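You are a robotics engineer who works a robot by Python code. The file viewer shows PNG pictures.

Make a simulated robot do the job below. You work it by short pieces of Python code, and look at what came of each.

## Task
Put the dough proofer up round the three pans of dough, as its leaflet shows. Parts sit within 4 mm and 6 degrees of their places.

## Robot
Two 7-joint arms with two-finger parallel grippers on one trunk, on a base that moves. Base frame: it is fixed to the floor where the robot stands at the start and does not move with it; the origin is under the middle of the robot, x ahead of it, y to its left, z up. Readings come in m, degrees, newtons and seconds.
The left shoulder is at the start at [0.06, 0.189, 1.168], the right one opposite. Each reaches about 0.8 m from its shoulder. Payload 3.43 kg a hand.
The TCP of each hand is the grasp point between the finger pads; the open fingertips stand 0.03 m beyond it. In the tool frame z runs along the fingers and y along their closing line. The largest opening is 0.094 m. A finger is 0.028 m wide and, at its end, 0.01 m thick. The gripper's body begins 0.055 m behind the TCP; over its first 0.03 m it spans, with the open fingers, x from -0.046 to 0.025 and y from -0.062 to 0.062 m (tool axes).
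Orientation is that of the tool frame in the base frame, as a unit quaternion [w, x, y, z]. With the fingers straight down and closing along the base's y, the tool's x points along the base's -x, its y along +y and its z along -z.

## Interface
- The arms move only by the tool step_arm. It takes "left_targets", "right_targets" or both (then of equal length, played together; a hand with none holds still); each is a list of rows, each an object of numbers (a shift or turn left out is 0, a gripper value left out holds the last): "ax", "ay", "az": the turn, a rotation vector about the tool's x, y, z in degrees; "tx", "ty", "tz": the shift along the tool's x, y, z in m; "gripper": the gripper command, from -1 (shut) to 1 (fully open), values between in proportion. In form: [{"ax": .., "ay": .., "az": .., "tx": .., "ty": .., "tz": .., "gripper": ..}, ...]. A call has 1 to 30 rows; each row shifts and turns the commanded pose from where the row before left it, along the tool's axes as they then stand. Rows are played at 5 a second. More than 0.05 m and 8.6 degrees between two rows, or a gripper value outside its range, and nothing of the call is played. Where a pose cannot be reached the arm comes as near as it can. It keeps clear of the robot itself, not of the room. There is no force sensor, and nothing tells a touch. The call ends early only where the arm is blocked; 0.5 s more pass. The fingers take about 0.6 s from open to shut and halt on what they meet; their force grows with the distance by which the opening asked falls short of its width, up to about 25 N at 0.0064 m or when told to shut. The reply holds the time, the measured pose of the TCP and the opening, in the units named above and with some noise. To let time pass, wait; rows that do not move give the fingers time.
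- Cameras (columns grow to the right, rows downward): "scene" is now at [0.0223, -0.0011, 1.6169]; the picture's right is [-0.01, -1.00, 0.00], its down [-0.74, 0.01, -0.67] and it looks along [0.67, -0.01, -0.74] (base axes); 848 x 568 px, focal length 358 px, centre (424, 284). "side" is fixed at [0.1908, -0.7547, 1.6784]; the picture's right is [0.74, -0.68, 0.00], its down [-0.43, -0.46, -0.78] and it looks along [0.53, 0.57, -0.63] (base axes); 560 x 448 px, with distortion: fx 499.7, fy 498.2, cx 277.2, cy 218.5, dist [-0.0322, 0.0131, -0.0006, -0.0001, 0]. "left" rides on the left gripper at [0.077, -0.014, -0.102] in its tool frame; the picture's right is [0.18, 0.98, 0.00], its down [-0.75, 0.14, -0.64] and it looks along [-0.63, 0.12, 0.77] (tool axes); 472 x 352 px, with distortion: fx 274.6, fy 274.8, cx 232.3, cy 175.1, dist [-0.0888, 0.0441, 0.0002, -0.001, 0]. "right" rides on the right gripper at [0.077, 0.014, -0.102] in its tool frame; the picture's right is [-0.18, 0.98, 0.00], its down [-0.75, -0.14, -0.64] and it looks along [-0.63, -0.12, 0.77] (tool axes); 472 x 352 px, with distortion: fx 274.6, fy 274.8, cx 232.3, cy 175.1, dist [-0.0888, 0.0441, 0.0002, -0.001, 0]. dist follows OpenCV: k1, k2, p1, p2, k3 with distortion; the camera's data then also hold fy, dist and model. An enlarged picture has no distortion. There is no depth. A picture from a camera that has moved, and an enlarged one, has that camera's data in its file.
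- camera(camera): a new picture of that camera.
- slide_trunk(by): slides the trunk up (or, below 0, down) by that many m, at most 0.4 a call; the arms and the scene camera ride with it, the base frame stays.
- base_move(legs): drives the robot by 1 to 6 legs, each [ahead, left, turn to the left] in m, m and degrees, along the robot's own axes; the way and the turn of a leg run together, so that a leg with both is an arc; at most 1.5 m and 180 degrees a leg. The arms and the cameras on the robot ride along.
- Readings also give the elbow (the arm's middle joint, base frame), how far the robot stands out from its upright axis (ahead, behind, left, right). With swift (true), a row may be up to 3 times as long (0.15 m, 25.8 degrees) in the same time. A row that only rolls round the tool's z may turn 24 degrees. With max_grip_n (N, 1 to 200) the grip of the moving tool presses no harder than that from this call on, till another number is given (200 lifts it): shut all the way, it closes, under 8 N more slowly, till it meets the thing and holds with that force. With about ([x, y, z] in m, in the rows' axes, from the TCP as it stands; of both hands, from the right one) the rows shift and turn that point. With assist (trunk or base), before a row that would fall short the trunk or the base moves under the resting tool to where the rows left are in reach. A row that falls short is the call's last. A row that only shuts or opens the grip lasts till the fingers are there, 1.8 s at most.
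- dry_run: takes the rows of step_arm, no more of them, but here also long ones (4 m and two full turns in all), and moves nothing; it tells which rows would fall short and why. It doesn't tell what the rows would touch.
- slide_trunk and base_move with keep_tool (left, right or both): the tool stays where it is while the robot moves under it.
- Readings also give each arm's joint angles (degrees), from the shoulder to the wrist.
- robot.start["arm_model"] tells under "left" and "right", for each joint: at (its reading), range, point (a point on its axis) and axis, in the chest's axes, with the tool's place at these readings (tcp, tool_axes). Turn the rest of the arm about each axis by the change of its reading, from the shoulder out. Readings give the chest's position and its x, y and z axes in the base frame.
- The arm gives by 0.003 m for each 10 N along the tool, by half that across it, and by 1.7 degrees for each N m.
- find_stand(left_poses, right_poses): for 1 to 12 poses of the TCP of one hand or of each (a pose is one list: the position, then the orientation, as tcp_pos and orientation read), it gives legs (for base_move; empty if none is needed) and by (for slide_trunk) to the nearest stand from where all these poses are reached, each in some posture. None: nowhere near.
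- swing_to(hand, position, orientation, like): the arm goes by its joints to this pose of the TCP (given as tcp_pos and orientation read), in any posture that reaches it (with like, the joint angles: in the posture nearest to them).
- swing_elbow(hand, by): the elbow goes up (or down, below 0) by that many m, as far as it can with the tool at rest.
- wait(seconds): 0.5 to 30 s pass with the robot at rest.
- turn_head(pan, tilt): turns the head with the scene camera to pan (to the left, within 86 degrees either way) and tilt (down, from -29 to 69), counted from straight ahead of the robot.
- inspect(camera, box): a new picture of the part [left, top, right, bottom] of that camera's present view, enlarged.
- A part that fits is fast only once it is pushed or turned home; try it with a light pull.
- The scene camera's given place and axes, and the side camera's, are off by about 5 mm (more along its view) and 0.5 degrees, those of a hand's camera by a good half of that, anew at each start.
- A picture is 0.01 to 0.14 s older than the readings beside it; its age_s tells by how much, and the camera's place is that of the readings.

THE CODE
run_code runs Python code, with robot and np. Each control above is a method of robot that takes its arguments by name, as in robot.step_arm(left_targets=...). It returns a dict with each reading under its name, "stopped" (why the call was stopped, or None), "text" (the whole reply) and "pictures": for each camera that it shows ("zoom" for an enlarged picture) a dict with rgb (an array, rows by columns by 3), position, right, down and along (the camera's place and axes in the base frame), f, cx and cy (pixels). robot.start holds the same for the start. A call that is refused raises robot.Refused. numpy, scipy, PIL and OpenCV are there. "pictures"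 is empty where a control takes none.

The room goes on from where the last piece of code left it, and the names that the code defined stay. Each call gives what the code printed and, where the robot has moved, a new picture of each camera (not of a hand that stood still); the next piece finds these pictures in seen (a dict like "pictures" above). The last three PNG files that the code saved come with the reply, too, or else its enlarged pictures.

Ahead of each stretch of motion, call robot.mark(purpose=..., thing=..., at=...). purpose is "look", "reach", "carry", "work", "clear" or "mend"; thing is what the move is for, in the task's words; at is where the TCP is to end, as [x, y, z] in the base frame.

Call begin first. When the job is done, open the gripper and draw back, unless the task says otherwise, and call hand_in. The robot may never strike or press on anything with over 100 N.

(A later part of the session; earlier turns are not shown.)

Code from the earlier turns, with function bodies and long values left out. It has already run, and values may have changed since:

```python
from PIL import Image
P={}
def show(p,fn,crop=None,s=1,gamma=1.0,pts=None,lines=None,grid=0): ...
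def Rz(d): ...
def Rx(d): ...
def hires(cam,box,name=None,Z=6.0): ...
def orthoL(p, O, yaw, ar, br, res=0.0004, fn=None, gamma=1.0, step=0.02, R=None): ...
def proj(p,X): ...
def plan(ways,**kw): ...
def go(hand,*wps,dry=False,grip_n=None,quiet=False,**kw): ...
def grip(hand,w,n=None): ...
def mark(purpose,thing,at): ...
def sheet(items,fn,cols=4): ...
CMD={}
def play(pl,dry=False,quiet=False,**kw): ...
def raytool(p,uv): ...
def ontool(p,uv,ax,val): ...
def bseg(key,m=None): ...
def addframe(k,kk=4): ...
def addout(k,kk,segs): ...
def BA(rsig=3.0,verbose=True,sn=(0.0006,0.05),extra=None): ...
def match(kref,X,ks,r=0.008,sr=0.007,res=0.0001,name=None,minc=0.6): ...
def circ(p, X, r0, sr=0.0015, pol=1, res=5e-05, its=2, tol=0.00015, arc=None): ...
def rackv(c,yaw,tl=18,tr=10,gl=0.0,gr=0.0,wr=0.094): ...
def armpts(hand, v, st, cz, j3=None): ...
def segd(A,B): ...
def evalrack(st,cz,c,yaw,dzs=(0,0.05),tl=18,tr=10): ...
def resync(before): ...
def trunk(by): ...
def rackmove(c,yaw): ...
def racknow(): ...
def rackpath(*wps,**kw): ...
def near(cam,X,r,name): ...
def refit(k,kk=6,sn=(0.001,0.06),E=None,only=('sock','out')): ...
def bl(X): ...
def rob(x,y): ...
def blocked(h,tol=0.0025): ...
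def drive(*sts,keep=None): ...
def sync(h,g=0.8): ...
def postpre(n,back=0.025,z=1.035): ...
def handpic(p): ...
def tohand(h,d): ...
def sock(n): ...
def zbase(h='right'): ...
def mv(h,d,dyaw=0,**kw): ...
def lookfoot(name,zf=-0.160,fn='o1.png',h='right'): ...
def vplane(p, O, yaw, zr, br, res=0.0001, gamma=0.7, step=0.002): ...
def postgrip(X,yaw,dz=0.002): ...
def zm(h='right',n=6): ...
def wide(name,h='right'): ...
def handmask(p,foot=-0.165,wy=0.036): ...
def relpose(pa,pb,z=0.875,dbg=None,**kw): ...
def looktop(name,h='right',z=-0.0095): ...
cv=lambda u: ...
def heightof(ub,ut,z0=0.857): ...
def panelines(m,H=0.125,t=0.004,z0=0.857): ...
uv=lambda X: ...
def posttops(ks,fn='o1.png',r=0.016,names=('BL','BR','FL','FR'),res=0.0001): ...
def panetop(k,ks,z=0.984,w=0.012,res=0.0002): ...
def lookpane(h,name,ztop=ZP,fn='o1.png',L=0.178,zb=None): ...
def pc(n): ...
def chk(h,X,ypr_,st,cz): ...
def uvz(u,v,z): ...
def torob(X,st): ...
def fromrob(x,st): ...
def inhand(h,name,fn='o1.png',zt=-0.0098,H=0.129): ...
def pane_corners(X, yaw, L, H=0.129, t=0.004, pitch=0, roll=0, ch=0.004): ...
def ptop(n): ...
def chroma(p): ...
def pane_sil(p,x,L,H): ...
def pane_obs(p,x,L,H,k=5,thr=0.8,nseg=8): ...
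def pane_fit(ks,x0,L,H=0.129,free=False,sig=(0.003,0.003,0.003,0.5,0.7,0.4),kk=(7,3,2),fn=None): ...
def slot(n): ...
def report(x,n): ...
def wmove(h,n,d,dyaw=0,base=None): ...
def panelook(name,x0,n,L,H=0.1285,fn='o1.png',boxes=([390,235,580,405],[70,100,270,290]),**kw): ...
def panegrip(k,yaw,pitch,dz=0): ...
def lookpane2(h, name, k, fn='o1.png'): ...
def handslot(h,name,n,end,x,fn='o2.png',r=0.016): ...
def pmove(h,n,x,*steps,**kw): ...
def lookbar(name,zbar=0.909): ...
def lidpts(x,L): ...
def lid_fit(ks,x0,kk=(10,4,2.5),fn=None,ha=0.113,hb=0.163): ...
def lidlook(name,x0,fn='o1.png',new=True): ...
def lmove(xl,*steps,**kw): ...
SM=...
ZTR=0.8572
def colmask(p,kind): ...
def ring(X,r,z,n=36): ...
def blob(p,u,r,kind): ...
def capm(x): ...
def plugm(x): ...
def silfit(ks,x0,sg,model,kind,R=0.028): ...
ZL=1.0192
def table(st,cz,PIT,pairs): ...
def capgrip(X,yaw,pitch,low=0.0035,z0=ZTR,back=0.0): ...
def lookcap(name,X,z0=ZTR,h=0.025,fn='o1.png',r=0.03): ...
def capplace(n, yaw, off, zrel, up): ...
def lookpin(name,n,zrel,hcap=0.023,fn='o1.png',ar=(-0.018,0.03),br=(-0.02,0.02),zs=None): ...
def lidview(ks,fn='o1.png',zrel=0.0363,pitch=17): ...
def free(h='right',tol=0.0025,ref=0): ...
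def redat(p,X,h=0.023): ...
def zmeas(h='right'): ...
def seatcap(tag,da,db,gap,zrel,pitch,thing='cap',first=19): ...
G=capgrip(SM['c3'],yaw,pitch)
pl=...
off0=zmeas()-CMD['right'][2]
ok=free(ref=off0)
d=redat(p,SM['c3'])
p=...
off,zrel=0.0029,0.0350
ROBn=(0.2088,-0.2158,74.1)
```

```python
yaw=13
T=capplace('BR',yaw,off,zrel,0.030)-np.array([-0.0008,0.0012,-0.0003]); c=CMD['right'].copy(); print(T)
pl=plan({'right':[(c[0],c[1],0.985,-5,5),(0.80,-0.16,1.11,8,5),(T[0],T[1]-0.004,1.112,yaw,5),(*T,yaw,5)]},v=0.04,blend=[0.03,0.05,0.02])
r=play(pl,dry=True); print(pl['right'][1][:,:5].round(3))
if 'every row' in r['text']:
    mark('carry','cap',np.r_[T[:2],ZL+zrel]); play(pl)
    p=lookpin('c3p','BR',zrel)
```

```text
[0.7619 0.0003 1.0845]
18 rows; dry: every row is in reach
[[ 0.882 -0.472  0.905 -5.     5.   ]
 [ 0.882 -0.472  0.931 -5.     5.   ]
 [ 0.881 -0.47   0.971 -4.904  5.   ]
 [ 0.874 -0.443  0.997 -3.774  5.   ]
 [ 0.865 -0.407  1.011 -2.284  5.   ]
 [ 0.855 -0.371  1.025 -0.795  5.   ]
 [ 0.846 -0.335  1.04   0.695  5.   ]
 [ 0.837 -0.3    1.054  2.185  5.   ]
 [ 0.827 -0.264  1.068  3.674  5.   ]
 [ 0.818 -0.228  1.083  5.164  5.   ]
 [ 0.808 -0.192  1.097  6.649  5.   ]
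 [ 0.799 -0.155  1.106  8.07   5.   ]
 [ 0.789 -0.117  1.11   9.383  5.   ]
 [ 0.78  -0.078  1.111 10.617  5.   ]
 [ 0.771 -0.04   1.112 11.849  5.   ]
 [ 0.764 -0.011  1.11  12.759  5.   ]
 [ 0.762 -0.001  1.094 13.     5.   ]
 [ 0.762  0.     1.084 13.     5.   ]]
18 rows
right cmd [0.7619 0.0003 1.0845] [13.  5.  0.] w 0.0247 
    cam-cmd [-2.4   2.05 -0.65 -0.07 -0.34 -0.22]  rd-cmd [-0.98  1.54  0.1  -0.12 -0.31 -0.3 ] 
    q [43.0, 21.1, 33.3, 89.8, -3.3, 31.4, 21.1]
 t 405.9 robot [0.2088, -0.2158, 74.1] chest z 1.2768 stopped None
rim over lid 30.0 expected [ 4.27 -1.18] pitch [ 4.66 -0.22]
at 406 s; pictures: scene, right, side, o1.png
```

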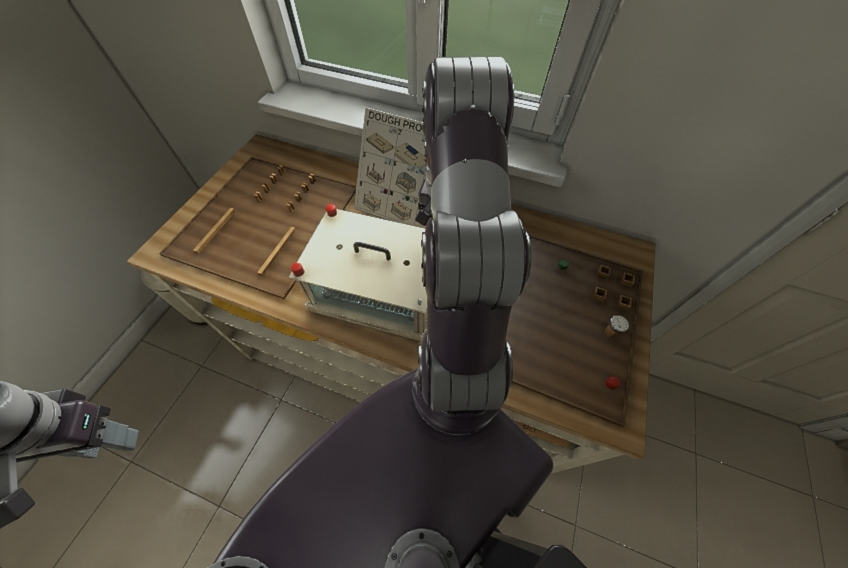

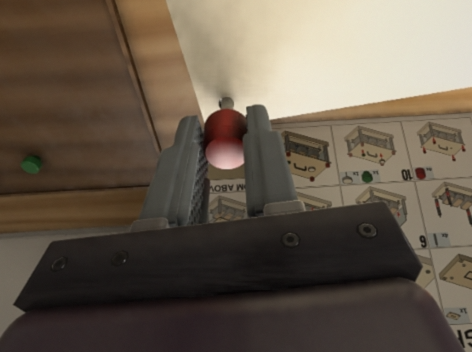

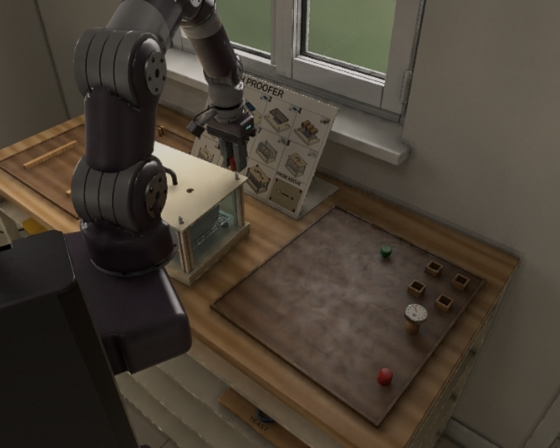

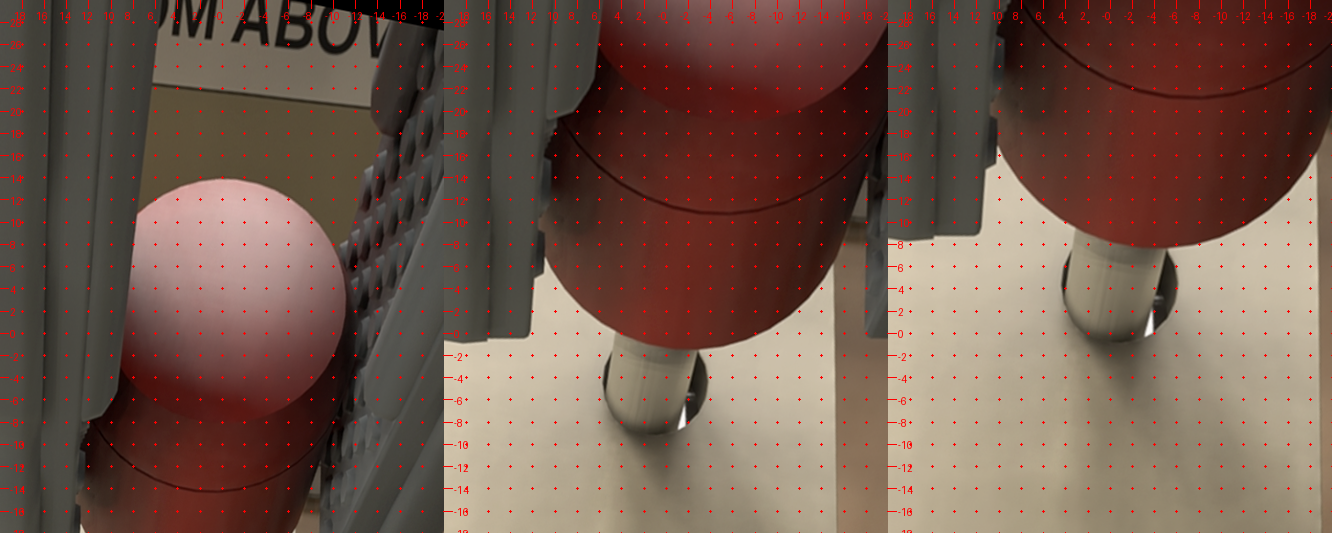

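```python
seatcap('c3s',0.5,0.3,30,zrel,5)
```

```text
z offset -0.3
stop: rim over lid -0.2, press 23 N
pull: hand rose 0.6 of 3.2
at 410 s; pictures: scene, right, side, o1.png
```

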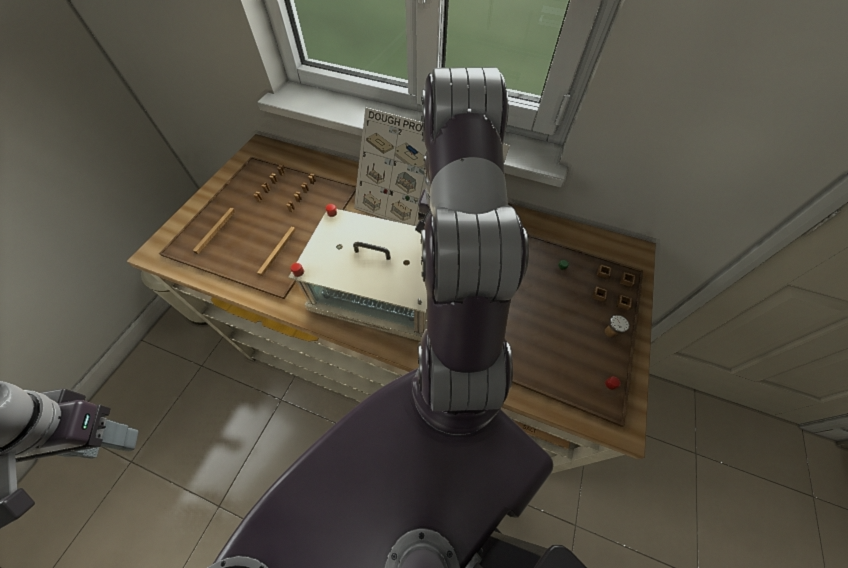

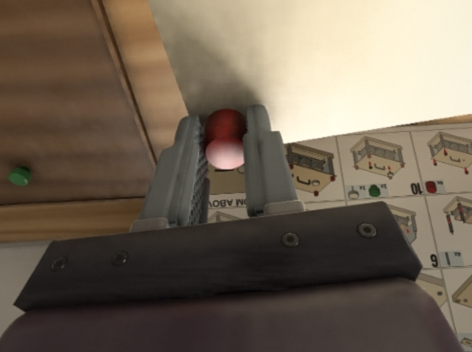

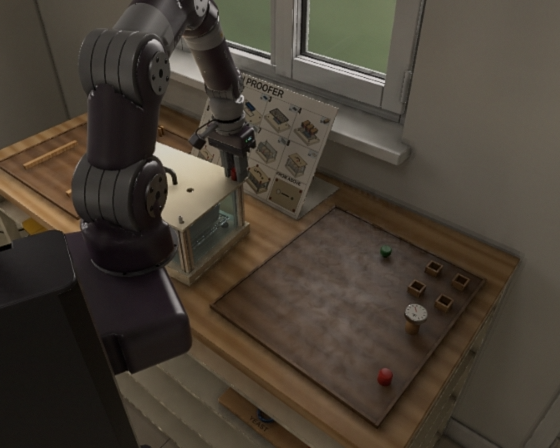

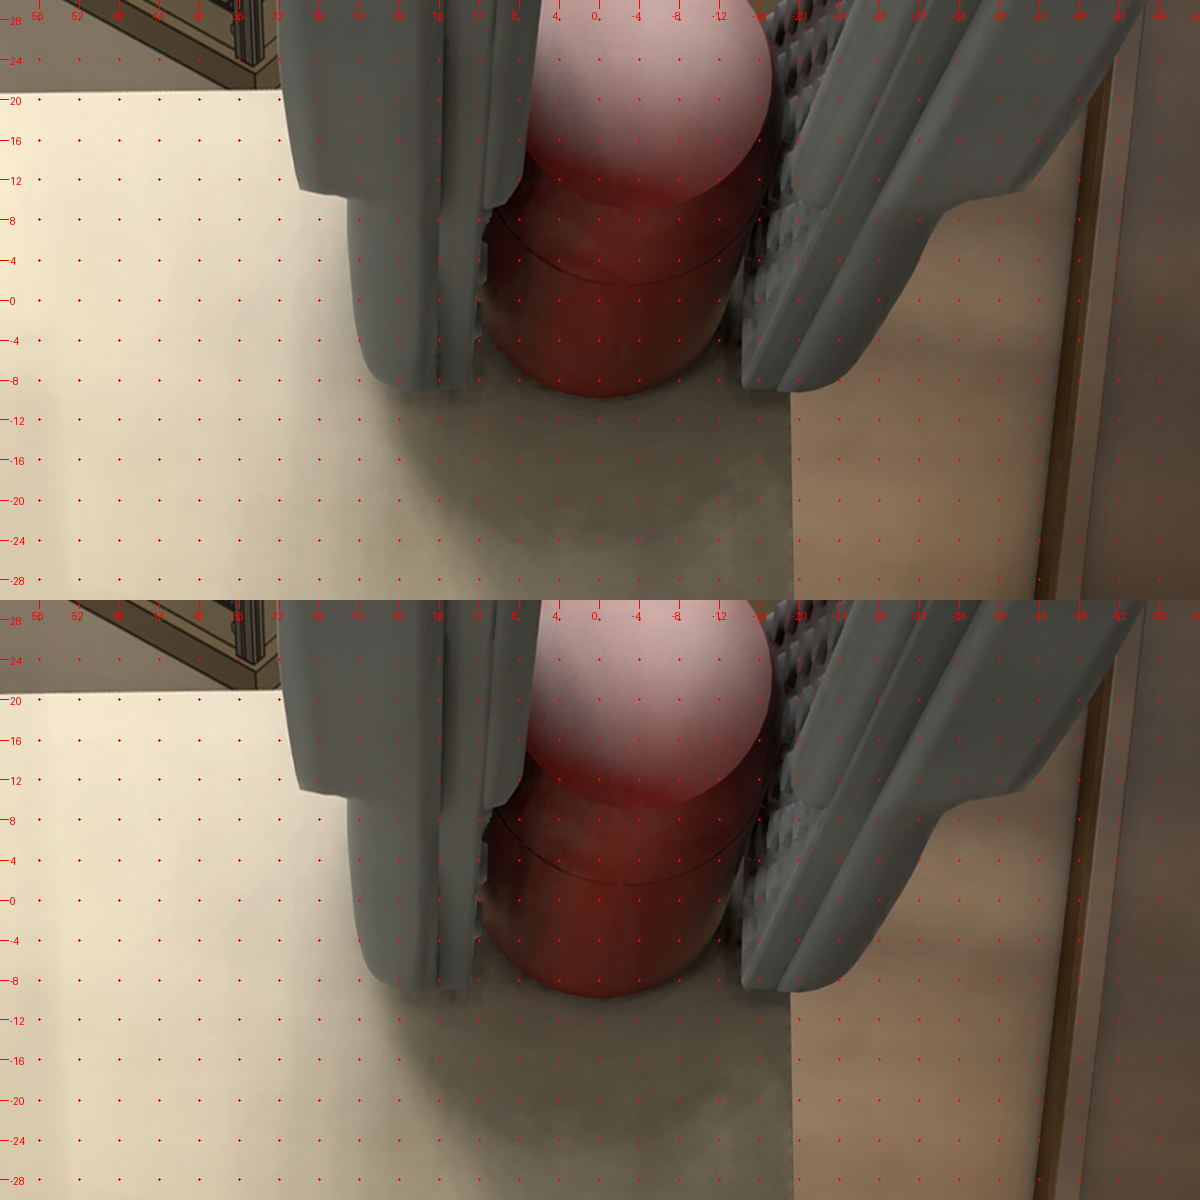

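```python
print('z off now',(zmeas()-CMD['right'][2])*1000)
go('right',mv('right',(0,0,-4.0)),v=0.004,ease=(0,0),quiet=True)
c=CMD['right'].copy(); mark('clear','cap',(c[0],c[1],1.11))
grip('right',0.038)
yaw,pitch=0,0
G=capgrip(SM['c4'],yaw,pitch,back=0.001); pre=G-Rz(yaw)[:,0]*0.004+[0,0,0.055]; print(G,pre)
pl=plan({'right':[(c[0],c[1],1.105,13,5,0,0.038),(0.755,-0.06,1.11,11,4,0,0.038),(0.70,-0.45,1.01,yaw,pitch,0,0.038),(*pre,yaw,pitch,0,0.038)]},v=0.04,blend=[0.02,0.04,0.04])
r=play(pl,dry=True); print(pl['right'][1][:,:5].round(3))
if 'every row' in r['text']:
    mark('reach','cap',G); play(pl); p=lookcap('c4a',SM['c4'],h=0.023)
```

```text
z off now -2.851497521847879
right cmd [0.7623 0.0007 1.0535] [13.  5.  0.] w 0.0376 
    cam-cmd [-0.46  1.92 -1.94 -0.1   0.17 -0.03]  rd-cmd [-1.1   2.44 -1.5  -0.13 -0.05 -0.1 ] 
    q [43.0, 25.1, 35.2, 88.2, -3.7, 26.8, 21.5]
 t 411.4 robot [0.2088, -0.2158, 74.1] chest z 1.277 stopped None
[ 0.6917 -0.5056  0.8907] [ 0.6877 -0.5056  0.9457]
18 rows; dry: every row is in reach
[[ 0.762  0.001  1.066 13.     5.   ]
 [ 0.762 -0.     1.092 12.977  4.988]
 [ 0.758 -0.031  1.108 11.951  4.476]
 [ 0.754 -0.069  1.106 10.765  3.936]
 [ 0.748 -0.106  1.098  9.693  3.525]
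 [ 0.743 -0.143  1.089  8.654  3.147]
 [ 0.738 -0.18   1.079  7.614  2.769]
 [ 0.733 -0.217  1.07   6.574  2.391]
 [ 0.728 -0.254  1.06   5.535  2.013]
 [ 0.722 -0.291  1.051  4.495  1.635]
 [ 0.717 -0.327  1.041  3.456  1.257]
 [ 0.712 -0.364  1.032  2.416  0.879]
 [ 0.707 -0.401  1.023  1.377  0.501]
 [ 0.702 -0.437  1.01   0.454  0.165]
 [ 0.696 -0.468  0.988  0.024  0.009]
 [ 0.692 -0.487  0.967  0.     0.   ]
 [ 0.689 -0.499  0.953  0.     0.   ]
 [ 0.688 -0.506  0.946  0.     0.   ]]
18 rows
right cmd [ 0.6877 -0.5056  0.9457] [0. 0. 0.] w 0.0376 
    cam-cmd [-1.53  1.67  1.51  0.18  0.18 -0.3 ]  rd-cmd [-1.29  2.05  2.8   0.23  0.11 -0.34] 
    q [121.0, 42.4, 37.0, 77.6, -0.2, 22.5, -46.7]
 t 415.9 robot [0.2088, -0.2158, 74.1] chest z 1.2757 stopped None
TCP z over the floor 90.6564795582232 expected [ 6.5283 -1.6878]
at 416 s; pictures: scene, right, side, o1.png
```

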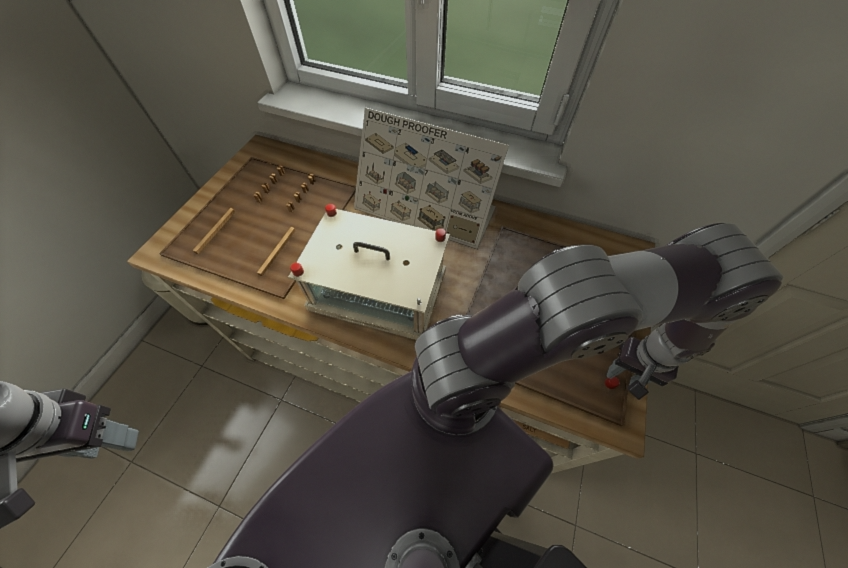

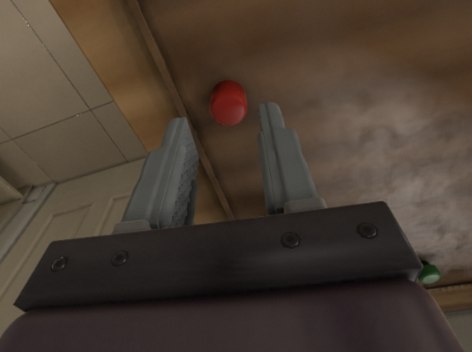

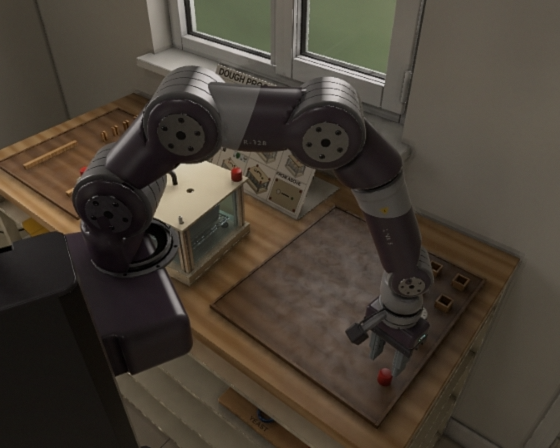

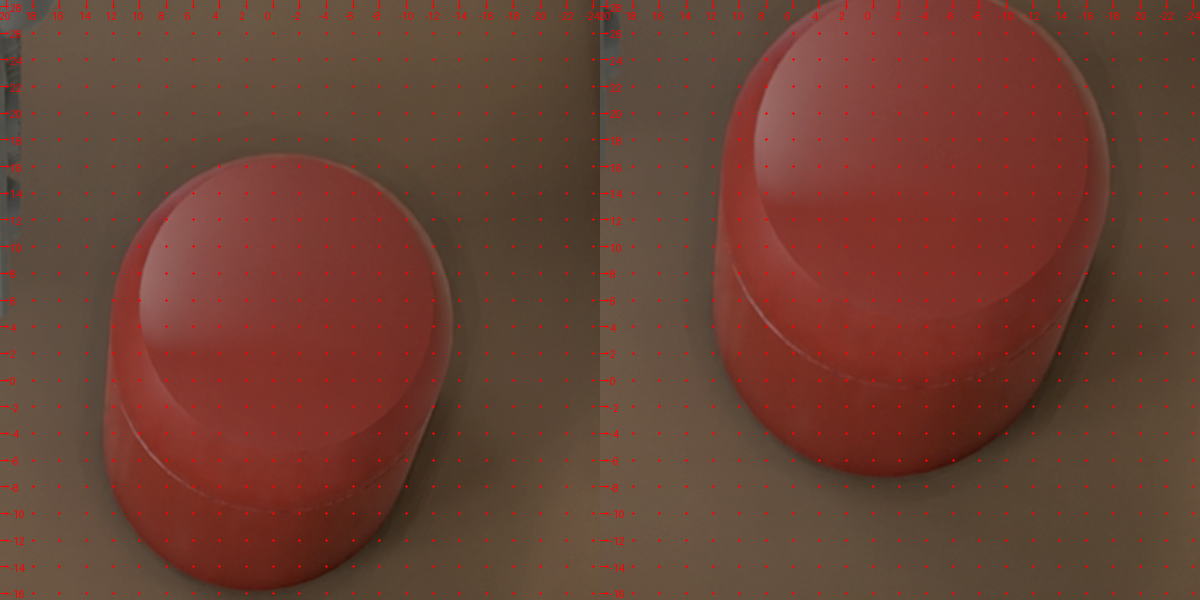

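```python
off0=zmeas()-CMD['right'][2]
go('right',mv('right',(4.5,-1.0,-26)),mv('right',(4.5,-1.0,-56.0)),v=0.014,blend=0.006)
ok=free(ref=off0)
p=near('right',[np.r_[SM['c4'],ZTR],np.r_[SM['c4'],ZTR+0.023]],60,'c4b'); d=redat(p,SM['c4']); print(d)
if ok:
    grip('right',0,n=25); p=lookcap('c4c',SM['c4'],h=0.023)
```

```text
7 rows
right cmd [ 0.6922 -0.5066  0.8897] [0. 0. 0.] w 0.0376 
    cam-cmd [-1.34  2.1   0.56  0.2   0.   -0.23]  rd-cmd [-1.49  0.55  2.3   0.23 -0.11 -0.11] 
    q [120.7, 52.8, 36.8, 70.4, -0.3, 19.8, -46.4]
 t 417.7 robot [0.2088, -0.2158, 74.1] chest z 1.2757 stopped None
z offset -0.7
17.471289247366713
right cmd [ 0.6922 -0.5066  0.8897] [0. 0. 0.] w 0.0249 
    cam-cmd [-1.03  2.18  0.38  0.2  -0.05 -0.19]  rd-cmd [-1.19  0.65  2.2   0.23 -0.11 -0.11] 
    q [120.6, 52.9, 36.7, 70.3, -0.3, 19.9, -46.3]
 t 418.3 robot [0.2088, -0.2158, 74.1] chest z 1.2756 stopped None
TCP z over the floor 33.79054047171493 expected [ 1.5269 -1.1882]
at 418 s; pictures: scene, right, side, o1.png
```

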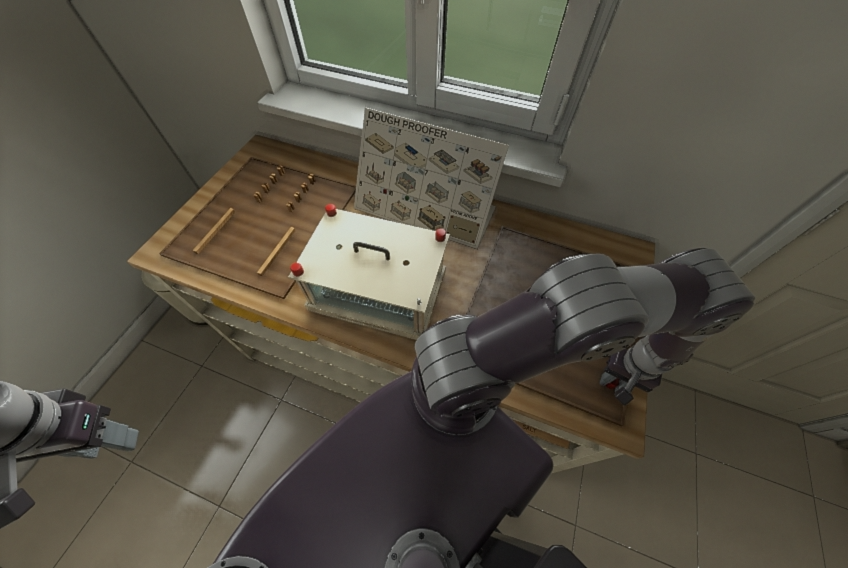

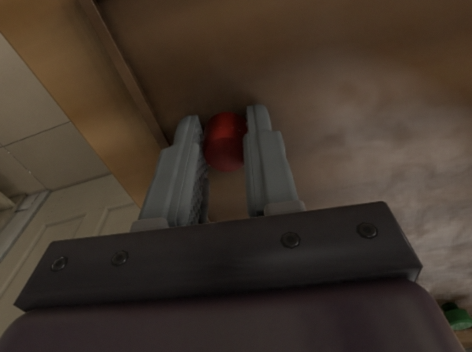

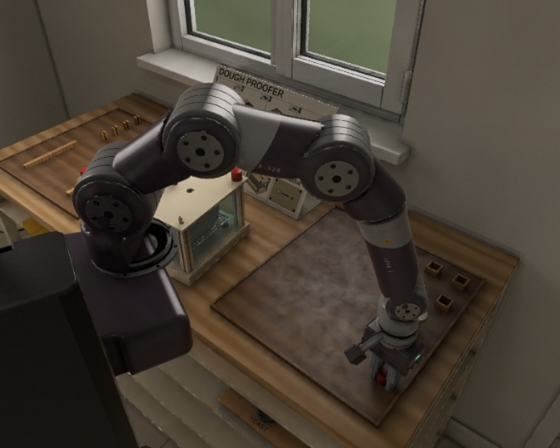

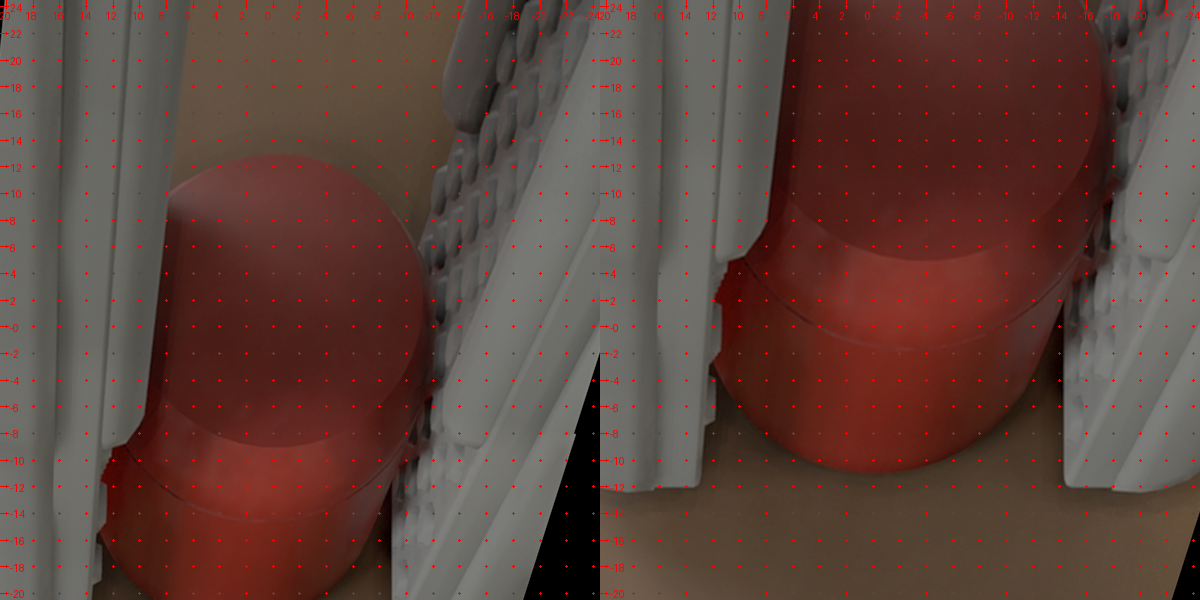

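```python
off,zrel=0.0019,0.0338; yaw=13
T=capplace('FR',yaw,off,zrel,0.030)-np.array([-0.0012,0.0018,0.0]); c=CMD['right'].copy(); print(T)
pl=plan({'right':[(c[0],c[1],0.93,0,0),(0.675,-0.20,1.085,7,0),(T[0]+0.004,T[1]-0.006,1.112,yaw,0),(*T,yaw,0)]},v=0.04,blend=[0.03,0.08,0.02])
r=play(pl,dry=True); print(pl['right'][1][:,:5].round(3))
if 'every row' in r['text']:
    mark('carry','cap',np.r_[T[:2],ZL+zrel]); play(pl)
    p=lookpin('c4p','FR',zrel)
```

```text
[ 0.5788 -0.0442  1.083 ]
17 rows; dry: every row is in reach
[[ 0.692 -0.507  0.903  0.     0.   ]
 [ 0.692 -0.5    0.928  0.147  0.   ]
 [ 0.69  -0.467  0.95   0.897  0.   ]
 [ 0.688 -0.432  0.968  1.707  0.   ]
 [ 0.686 -0.396  0.986  2.517  0.   ]
 [ 0.684 -0.361  1.004  3.327  0.   ]
 [ 0.682 -0.325  1.022  4.137  0.   ]
 [ 0.68  -0.29   1.04   4.948  0.   ]
 [ 0.677 -0.254  1.057  5.777  0.   ]
 [ 0.671 -0.218  1.073  6.747  0.   ]
 [ 0.659 -0.182  1.085  7.87   0.   ]
 [ 0.642 -0.147  1.094  9.121  0.   ]
 [ 0.622 -0.114  1.101 10.455  0.   ]
 [ 0.601 -0.08   1.107 11.798  0.   ]
 [ 0.586 -0.055  1.108 12.782  0.   ]
 [ 0.58  -0.046  1.093 13.     0.   ]
 [ 0.579 -0.044  1.083 13.     0.   ]]
17 rows
right cmd [ 0.5788 -0.0442  1.083 ] [13.  0.  0.] w 0.0249 
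    cam-cmd [-0.93  3.14  0.54 -0.1  -0.14 -0.12]  rd-cmd [-2.01  2.25  0.7  -0.26 -0.01 -0.11] 
    q [30.5, -2.7, 42.5, 122.3, -0.2, 18.1, 31.1]
 t 422.7 robot [0.2088, -0.2158, 74.1] chest z 1.2765 stopped None
rim over lid 30.6 expected [ 1.34 -1.24] pitch [-0.14 -0.12]
at 423 s; pictures: scene, right, side, o1.png
```

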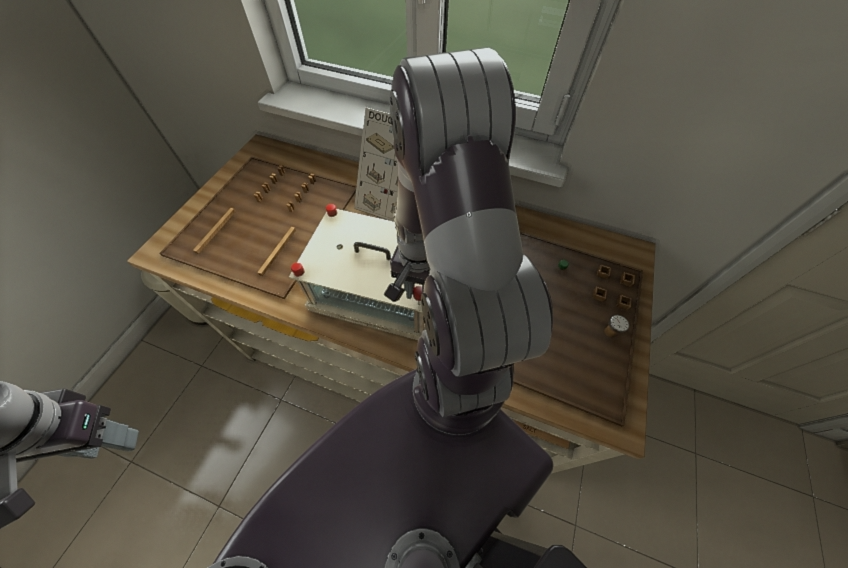

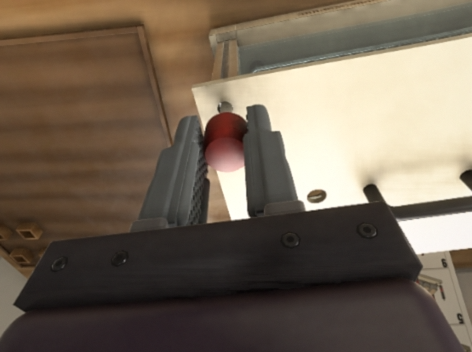

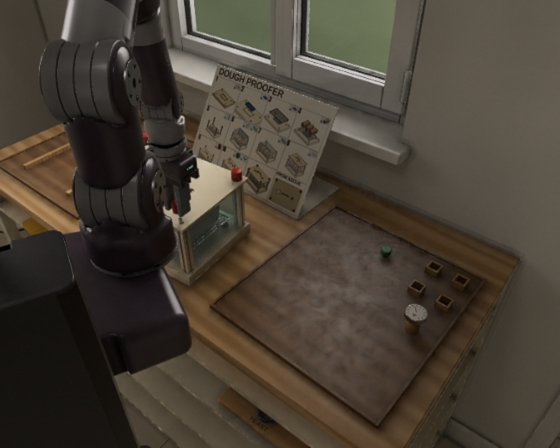

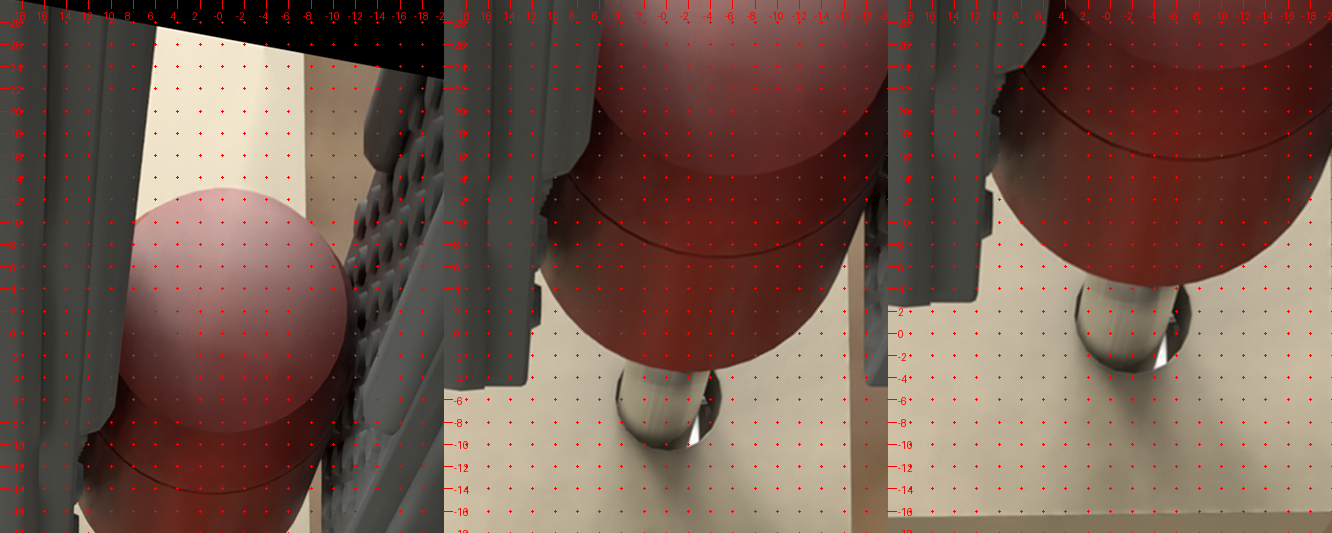

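```python
seatcap('c4s',-1.1,-0.8,30.6,zrel,0)
```

```text
z offset -1.1
stop: rim over lid -1.3, press 19 N
pull: hand rose 1.3 of 3.2
at 426 s; pictures: scene, right, side, o1.png
```

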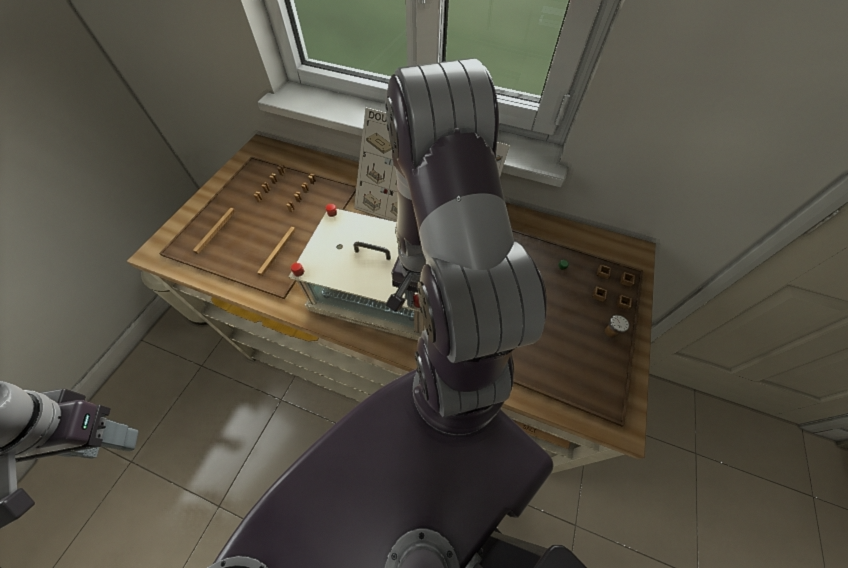

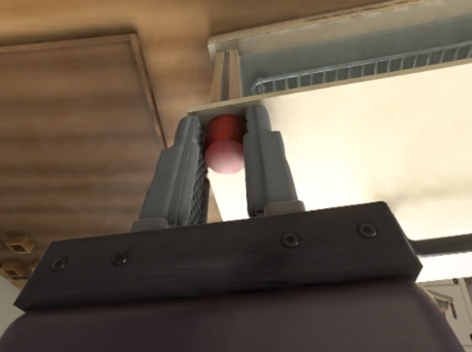

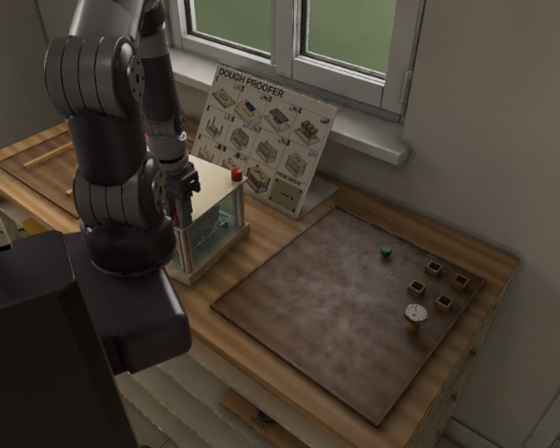

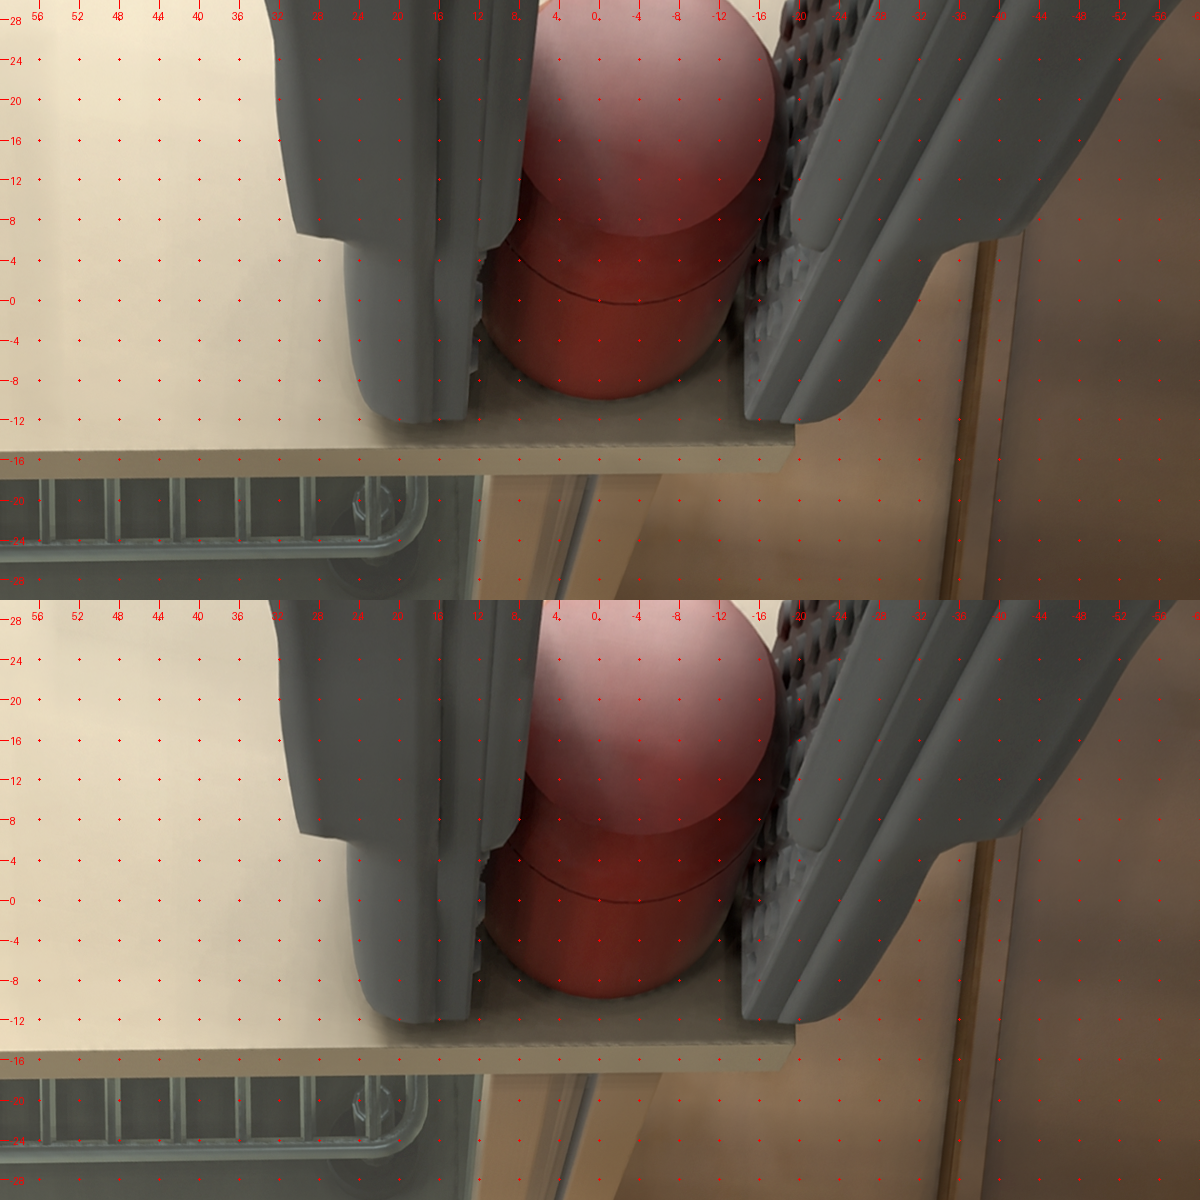

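```python
print('z off now',(zmeas()-CMD['right'][2])*1000)
go('right',mv('right',(0,0,-3.8)),v=0.004,ease=(0,0),quiet=True)
c=CMD['right'].copy(); mark('clear','cap',(c[0],c[1],1.11))
grip('right',0.040)
print([k for k in P.keys()])
```

```text
z off now -1.2592590463817999
right cmd [ 0.5779 -0.0453  1.0505] [13.  0.  0.] w 0.0401 
    cam-cmd [-1.16  2.71 -1.48 -0.25 -0.03 -0.06]  rd-cmd [-1.12  3.27 -1.06 -0.14 -0.01 -0.11] 
    q [30.4, 2.1, 46.7, 119.9, -0.3, 11.3, 31.2]
 t 427.5 robot [0.2088, -0.2158, 74.1] chest z 1.2777 stopped None
['s0_scene', 's0_right', 's0_left', 's0_side', 'sb', 'cb', 'zl0', 'zs0', 'c_rack', 's_rack', 's_posts', 'H0side', 'H0scene', 'H0left', 'H0right', 'H1scene', 'H1right', 'H1left', 'H2right', 'H2scene', 'H3right', 'H3side', 'H3scene', 'H3sideb', 'H4right', 'H5right', 'H6right', 'H6scene', 'H6sceneb', 'H7right', 'H7scene', 'H8right', 'H8scene', 'H9scene', 'H9right', 'H10right', 'H10left', 'H10scene', 'H11right', 'H11left', 'H12right', 'H12left', 'H13right', 'H13left', 'H14scene', 'H14side', 'H15side', 'H15scene', 'H16leaf', 'H17right', 'H17scene', 'H17left', 'H17side', 'H17sceneL', 'H17sceneR', 'H18right', 'H19scene', 'H19side', 'H19right', 'H20right', 'H20scene', 'H21scene', 'H22right', 'H22scene', 'H23right', 'H24right', 'H25right', 'H26right', 'H27right', 'H28right', 'H29right', 'H29scene', 'H30right', 'H30side', 'H31right', 'H32right', 'H33right', 'H33side', 'H34right', 'H34scene', 'H35right', 'H36right', 'H37right', 'H38right', 'H39right', 'H40right', 'H41right', 'H42right', 'H43right', 'H44right', 'H45right', 'H46right', 'H47right', 'H48right', 'H49right', 'H50right', 'Wa', 'Wb', 'Wc', 'Wd', 'H51right', 'H52right', 'H53right', 'H54right', 'H54wide', 'H55scene', 'H55side', 'H56scene', 'H56side', 'H56right', 'H57right', 'H58right',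 'H59right', 'H60scene', 'H60side', 'H60right', 'H60sceneR', 'H61right', 'H62right', 'H63right', 'H63left', 'H63side', 'H64right', 'H65scene', 'H65side', 'H65right', 'H65sceneL', 'H65left', 'H66scene', 'H66side', 'H67scene', 'H67side', 'H68scene', 'H68side', 'H69sceneL', 'H69sideL', 'H70left', 'H71left', 'H72scene', 'H72side', 'H73scene', 'H73side', 'H73left', 'H74scene', 'H74side', 'H75scene', 'H75side', 'H76scene', 'H76side', 'H77left', 'H78left', 'H78scene', 'H78side', 'H79scene', 'H79side', 'H80scene', 'H80side', 'H81scene', 'H81side', 'H82scene', 'H82side', 'H83scene', 'H83side', 'H84left', 'H85left', 'H85scene', 'H85side', 'H86scene', 'H86side', 'H87scene', 'H87side', 'H88scene', 'H88side', 'H89scene', 'H89side', 'H90scene', 'H90side', 'H90sideL', 'H91left', 'H92left', 'H92scene', 'H92side', 'H93scene', 'H93side', 'H93left', 'H94scene', 'H94side', 'H95scene', 'H95side', 'H96scene', 'H96side', 'H97scene', 'H97side', 'H98scene', 'H98side', 'H98sideR', 'H98sceneR', 'H98right', 'H99right', 'H100right', 'H101right', 'H102right', 'H103right', 'H104right', 'H105right', 'H105scene', 'H106right', 'H107right', 'H108right', 'W2b', 'W2c', 's_tr', 'c3a', 'th_a', 'c3w', 'c3b', 'c3c', 'c3gw', 'th_b', 'c3p', 'c3sb', 'c3sc', 'c4a', 'c4b', 'c4c', 'c4p', 'c4sb', 'c4sc']
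at 428 s; pictures: scene, right, side
```

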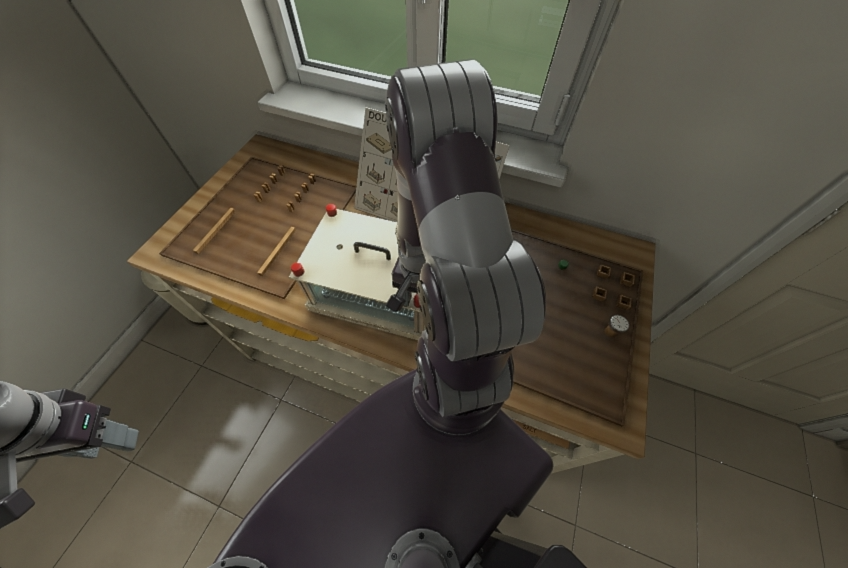

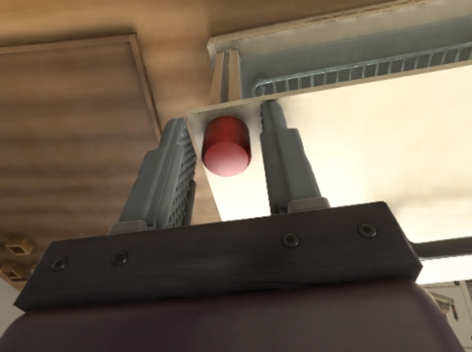

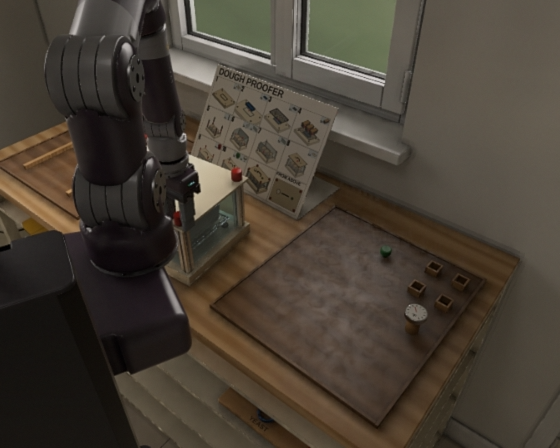

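```python
for k in ['H16leaf','c3sb','c3sc','c3w','c3gw','th_a','th_b','s_tr']: print(k,P[k]['rgb'].shape,P[k]['cam'])
q=P['H16leaf']; h,w=q['rgb'].shape[:2]
show(q,'o1.png',s=min(1.5,1500/w),gamma=0.8)
q=P['c3sc']; I=show(q,None,gamma=0.8).rotate(180); I.save('o2.png'); print(I.size)
q=P['s_tr']; u=proj(q,np.r_[SM['th'],ZTR+0.03])[0]; show(q,'o3.png',crop=(u[0]-170,u[1]-170,u[0]+170,u[1]+170),s=2.5,gamma=0.6)
```

```text
H16leaf (690, 938, 3) scene
c3sb (1182, 2586, 3) right
c3sc (1182, 2586, 3) right
c3w (1182, 2586, 3) right
c3gw (1182, 2586, 3) right
th_a (658, 840, 3) right
th_b (899, 1085, 3) right
s_tr (1379, 1560, 3) side
(2586, 1182)
at 428 s; pictures: o1.png, o3.png
```

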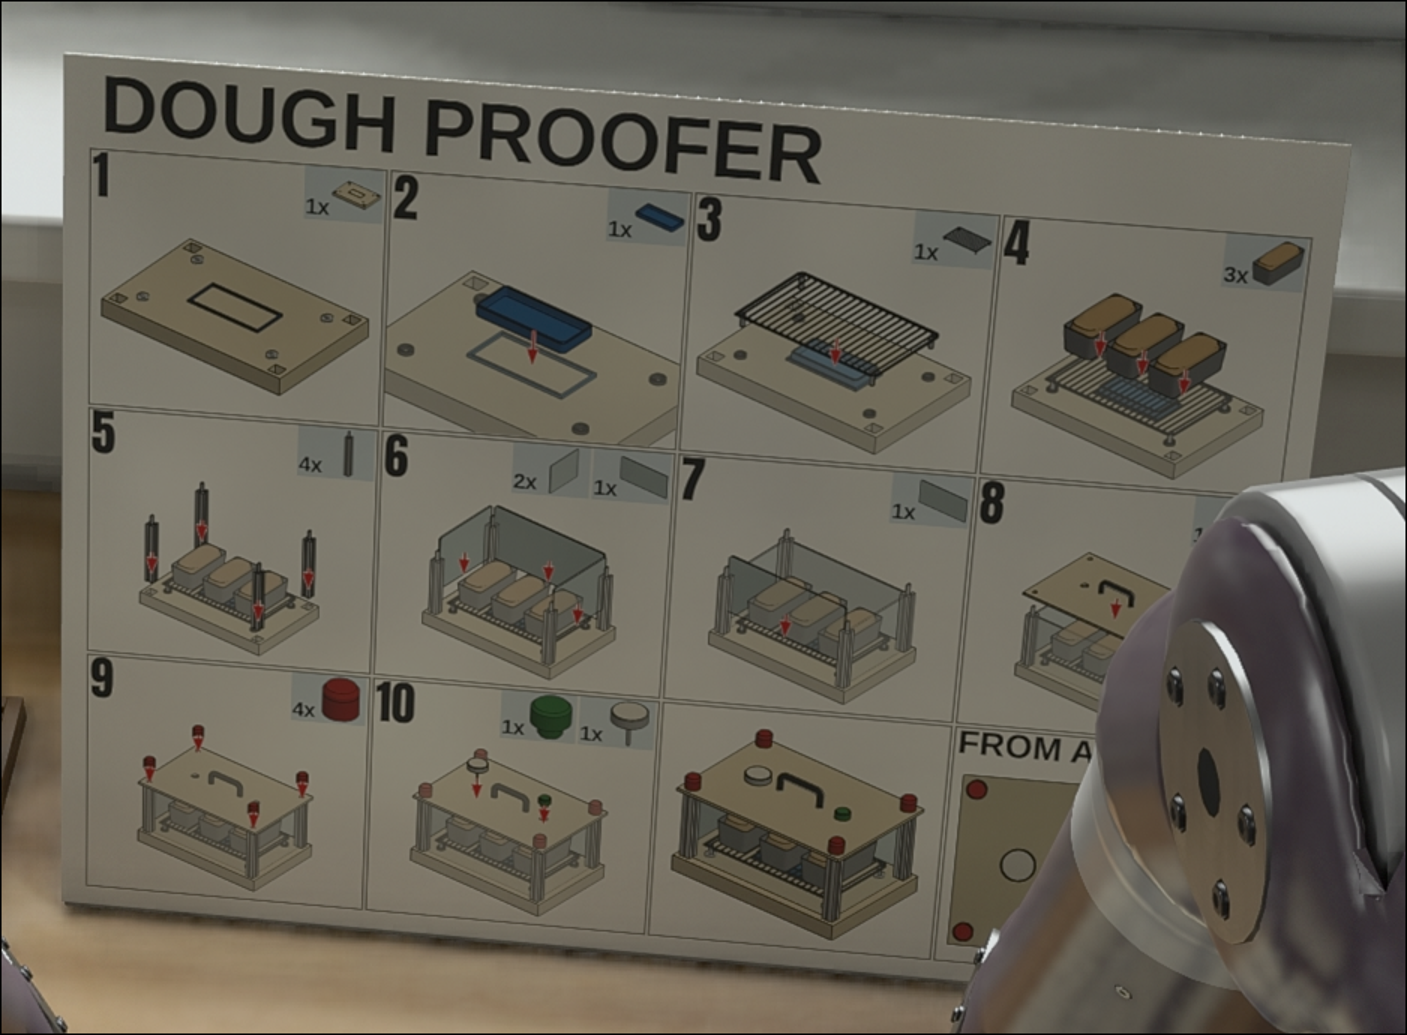

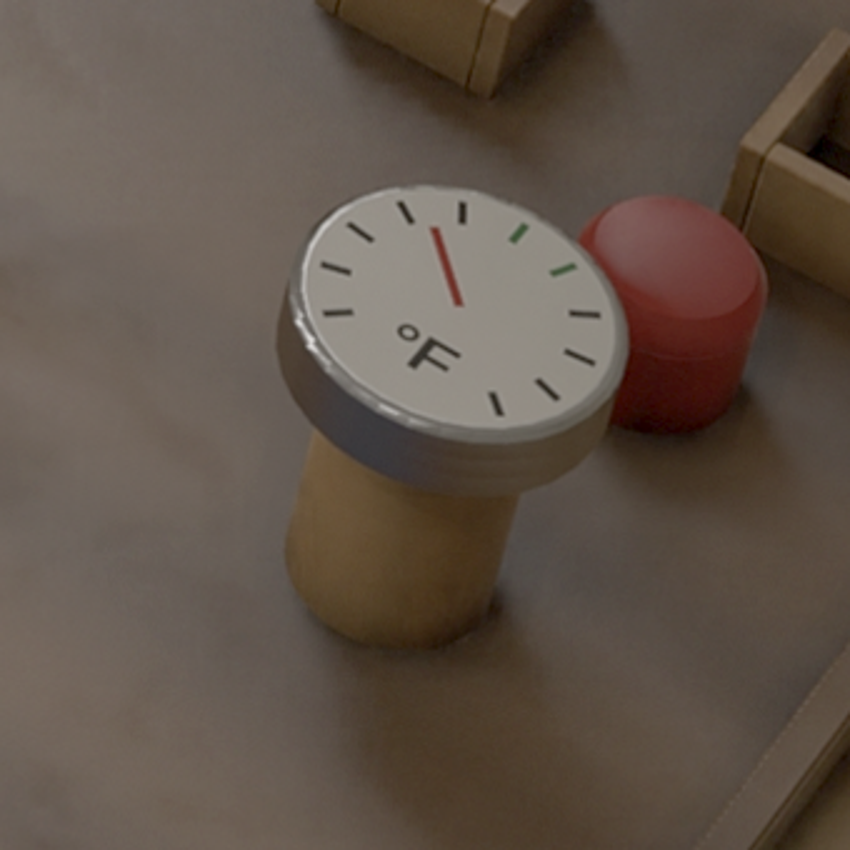

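```python
q=P['c3sc']; I=show(q,None,gamma=0.8).rotate(180).crop((0,0,1100,620)).resize((1650,930),Image.BICUBIC); I.save('o1.png')
ims=[]
for k in ['th_a','th_b']:
    ims.append(orthoL(P[k],np.r_[SM['th'],0.9115],0,(-0.028,0.028),(-0.028,0.028),0.0001,None,gamma=0.8,step=0.004))
ims.append(orthoL(P['s_tr'],np.r_[SM['th'],0.9115],0,(-0.028,0.028),(-0.028,0.028),0.0001,None,gamma=0.8,step=0.004))
sheet(ims,'o2.png',3)
q=P['s_tr']; d=np.r_[SM['th'],0]-q['position']; az=np.degrees(np.arctan2(d[1],d[0])); print(az)
vplane(q,np.r_[SM['th'],ZTR],az,(-0.02,0.08),(-0.04,0.04),0.0001,gamma=0.6,step=0.004).save('o3.png')
```

```text
24.103617469353324
at 428 s; pictures: o1.png, o2.png, o3.png
```

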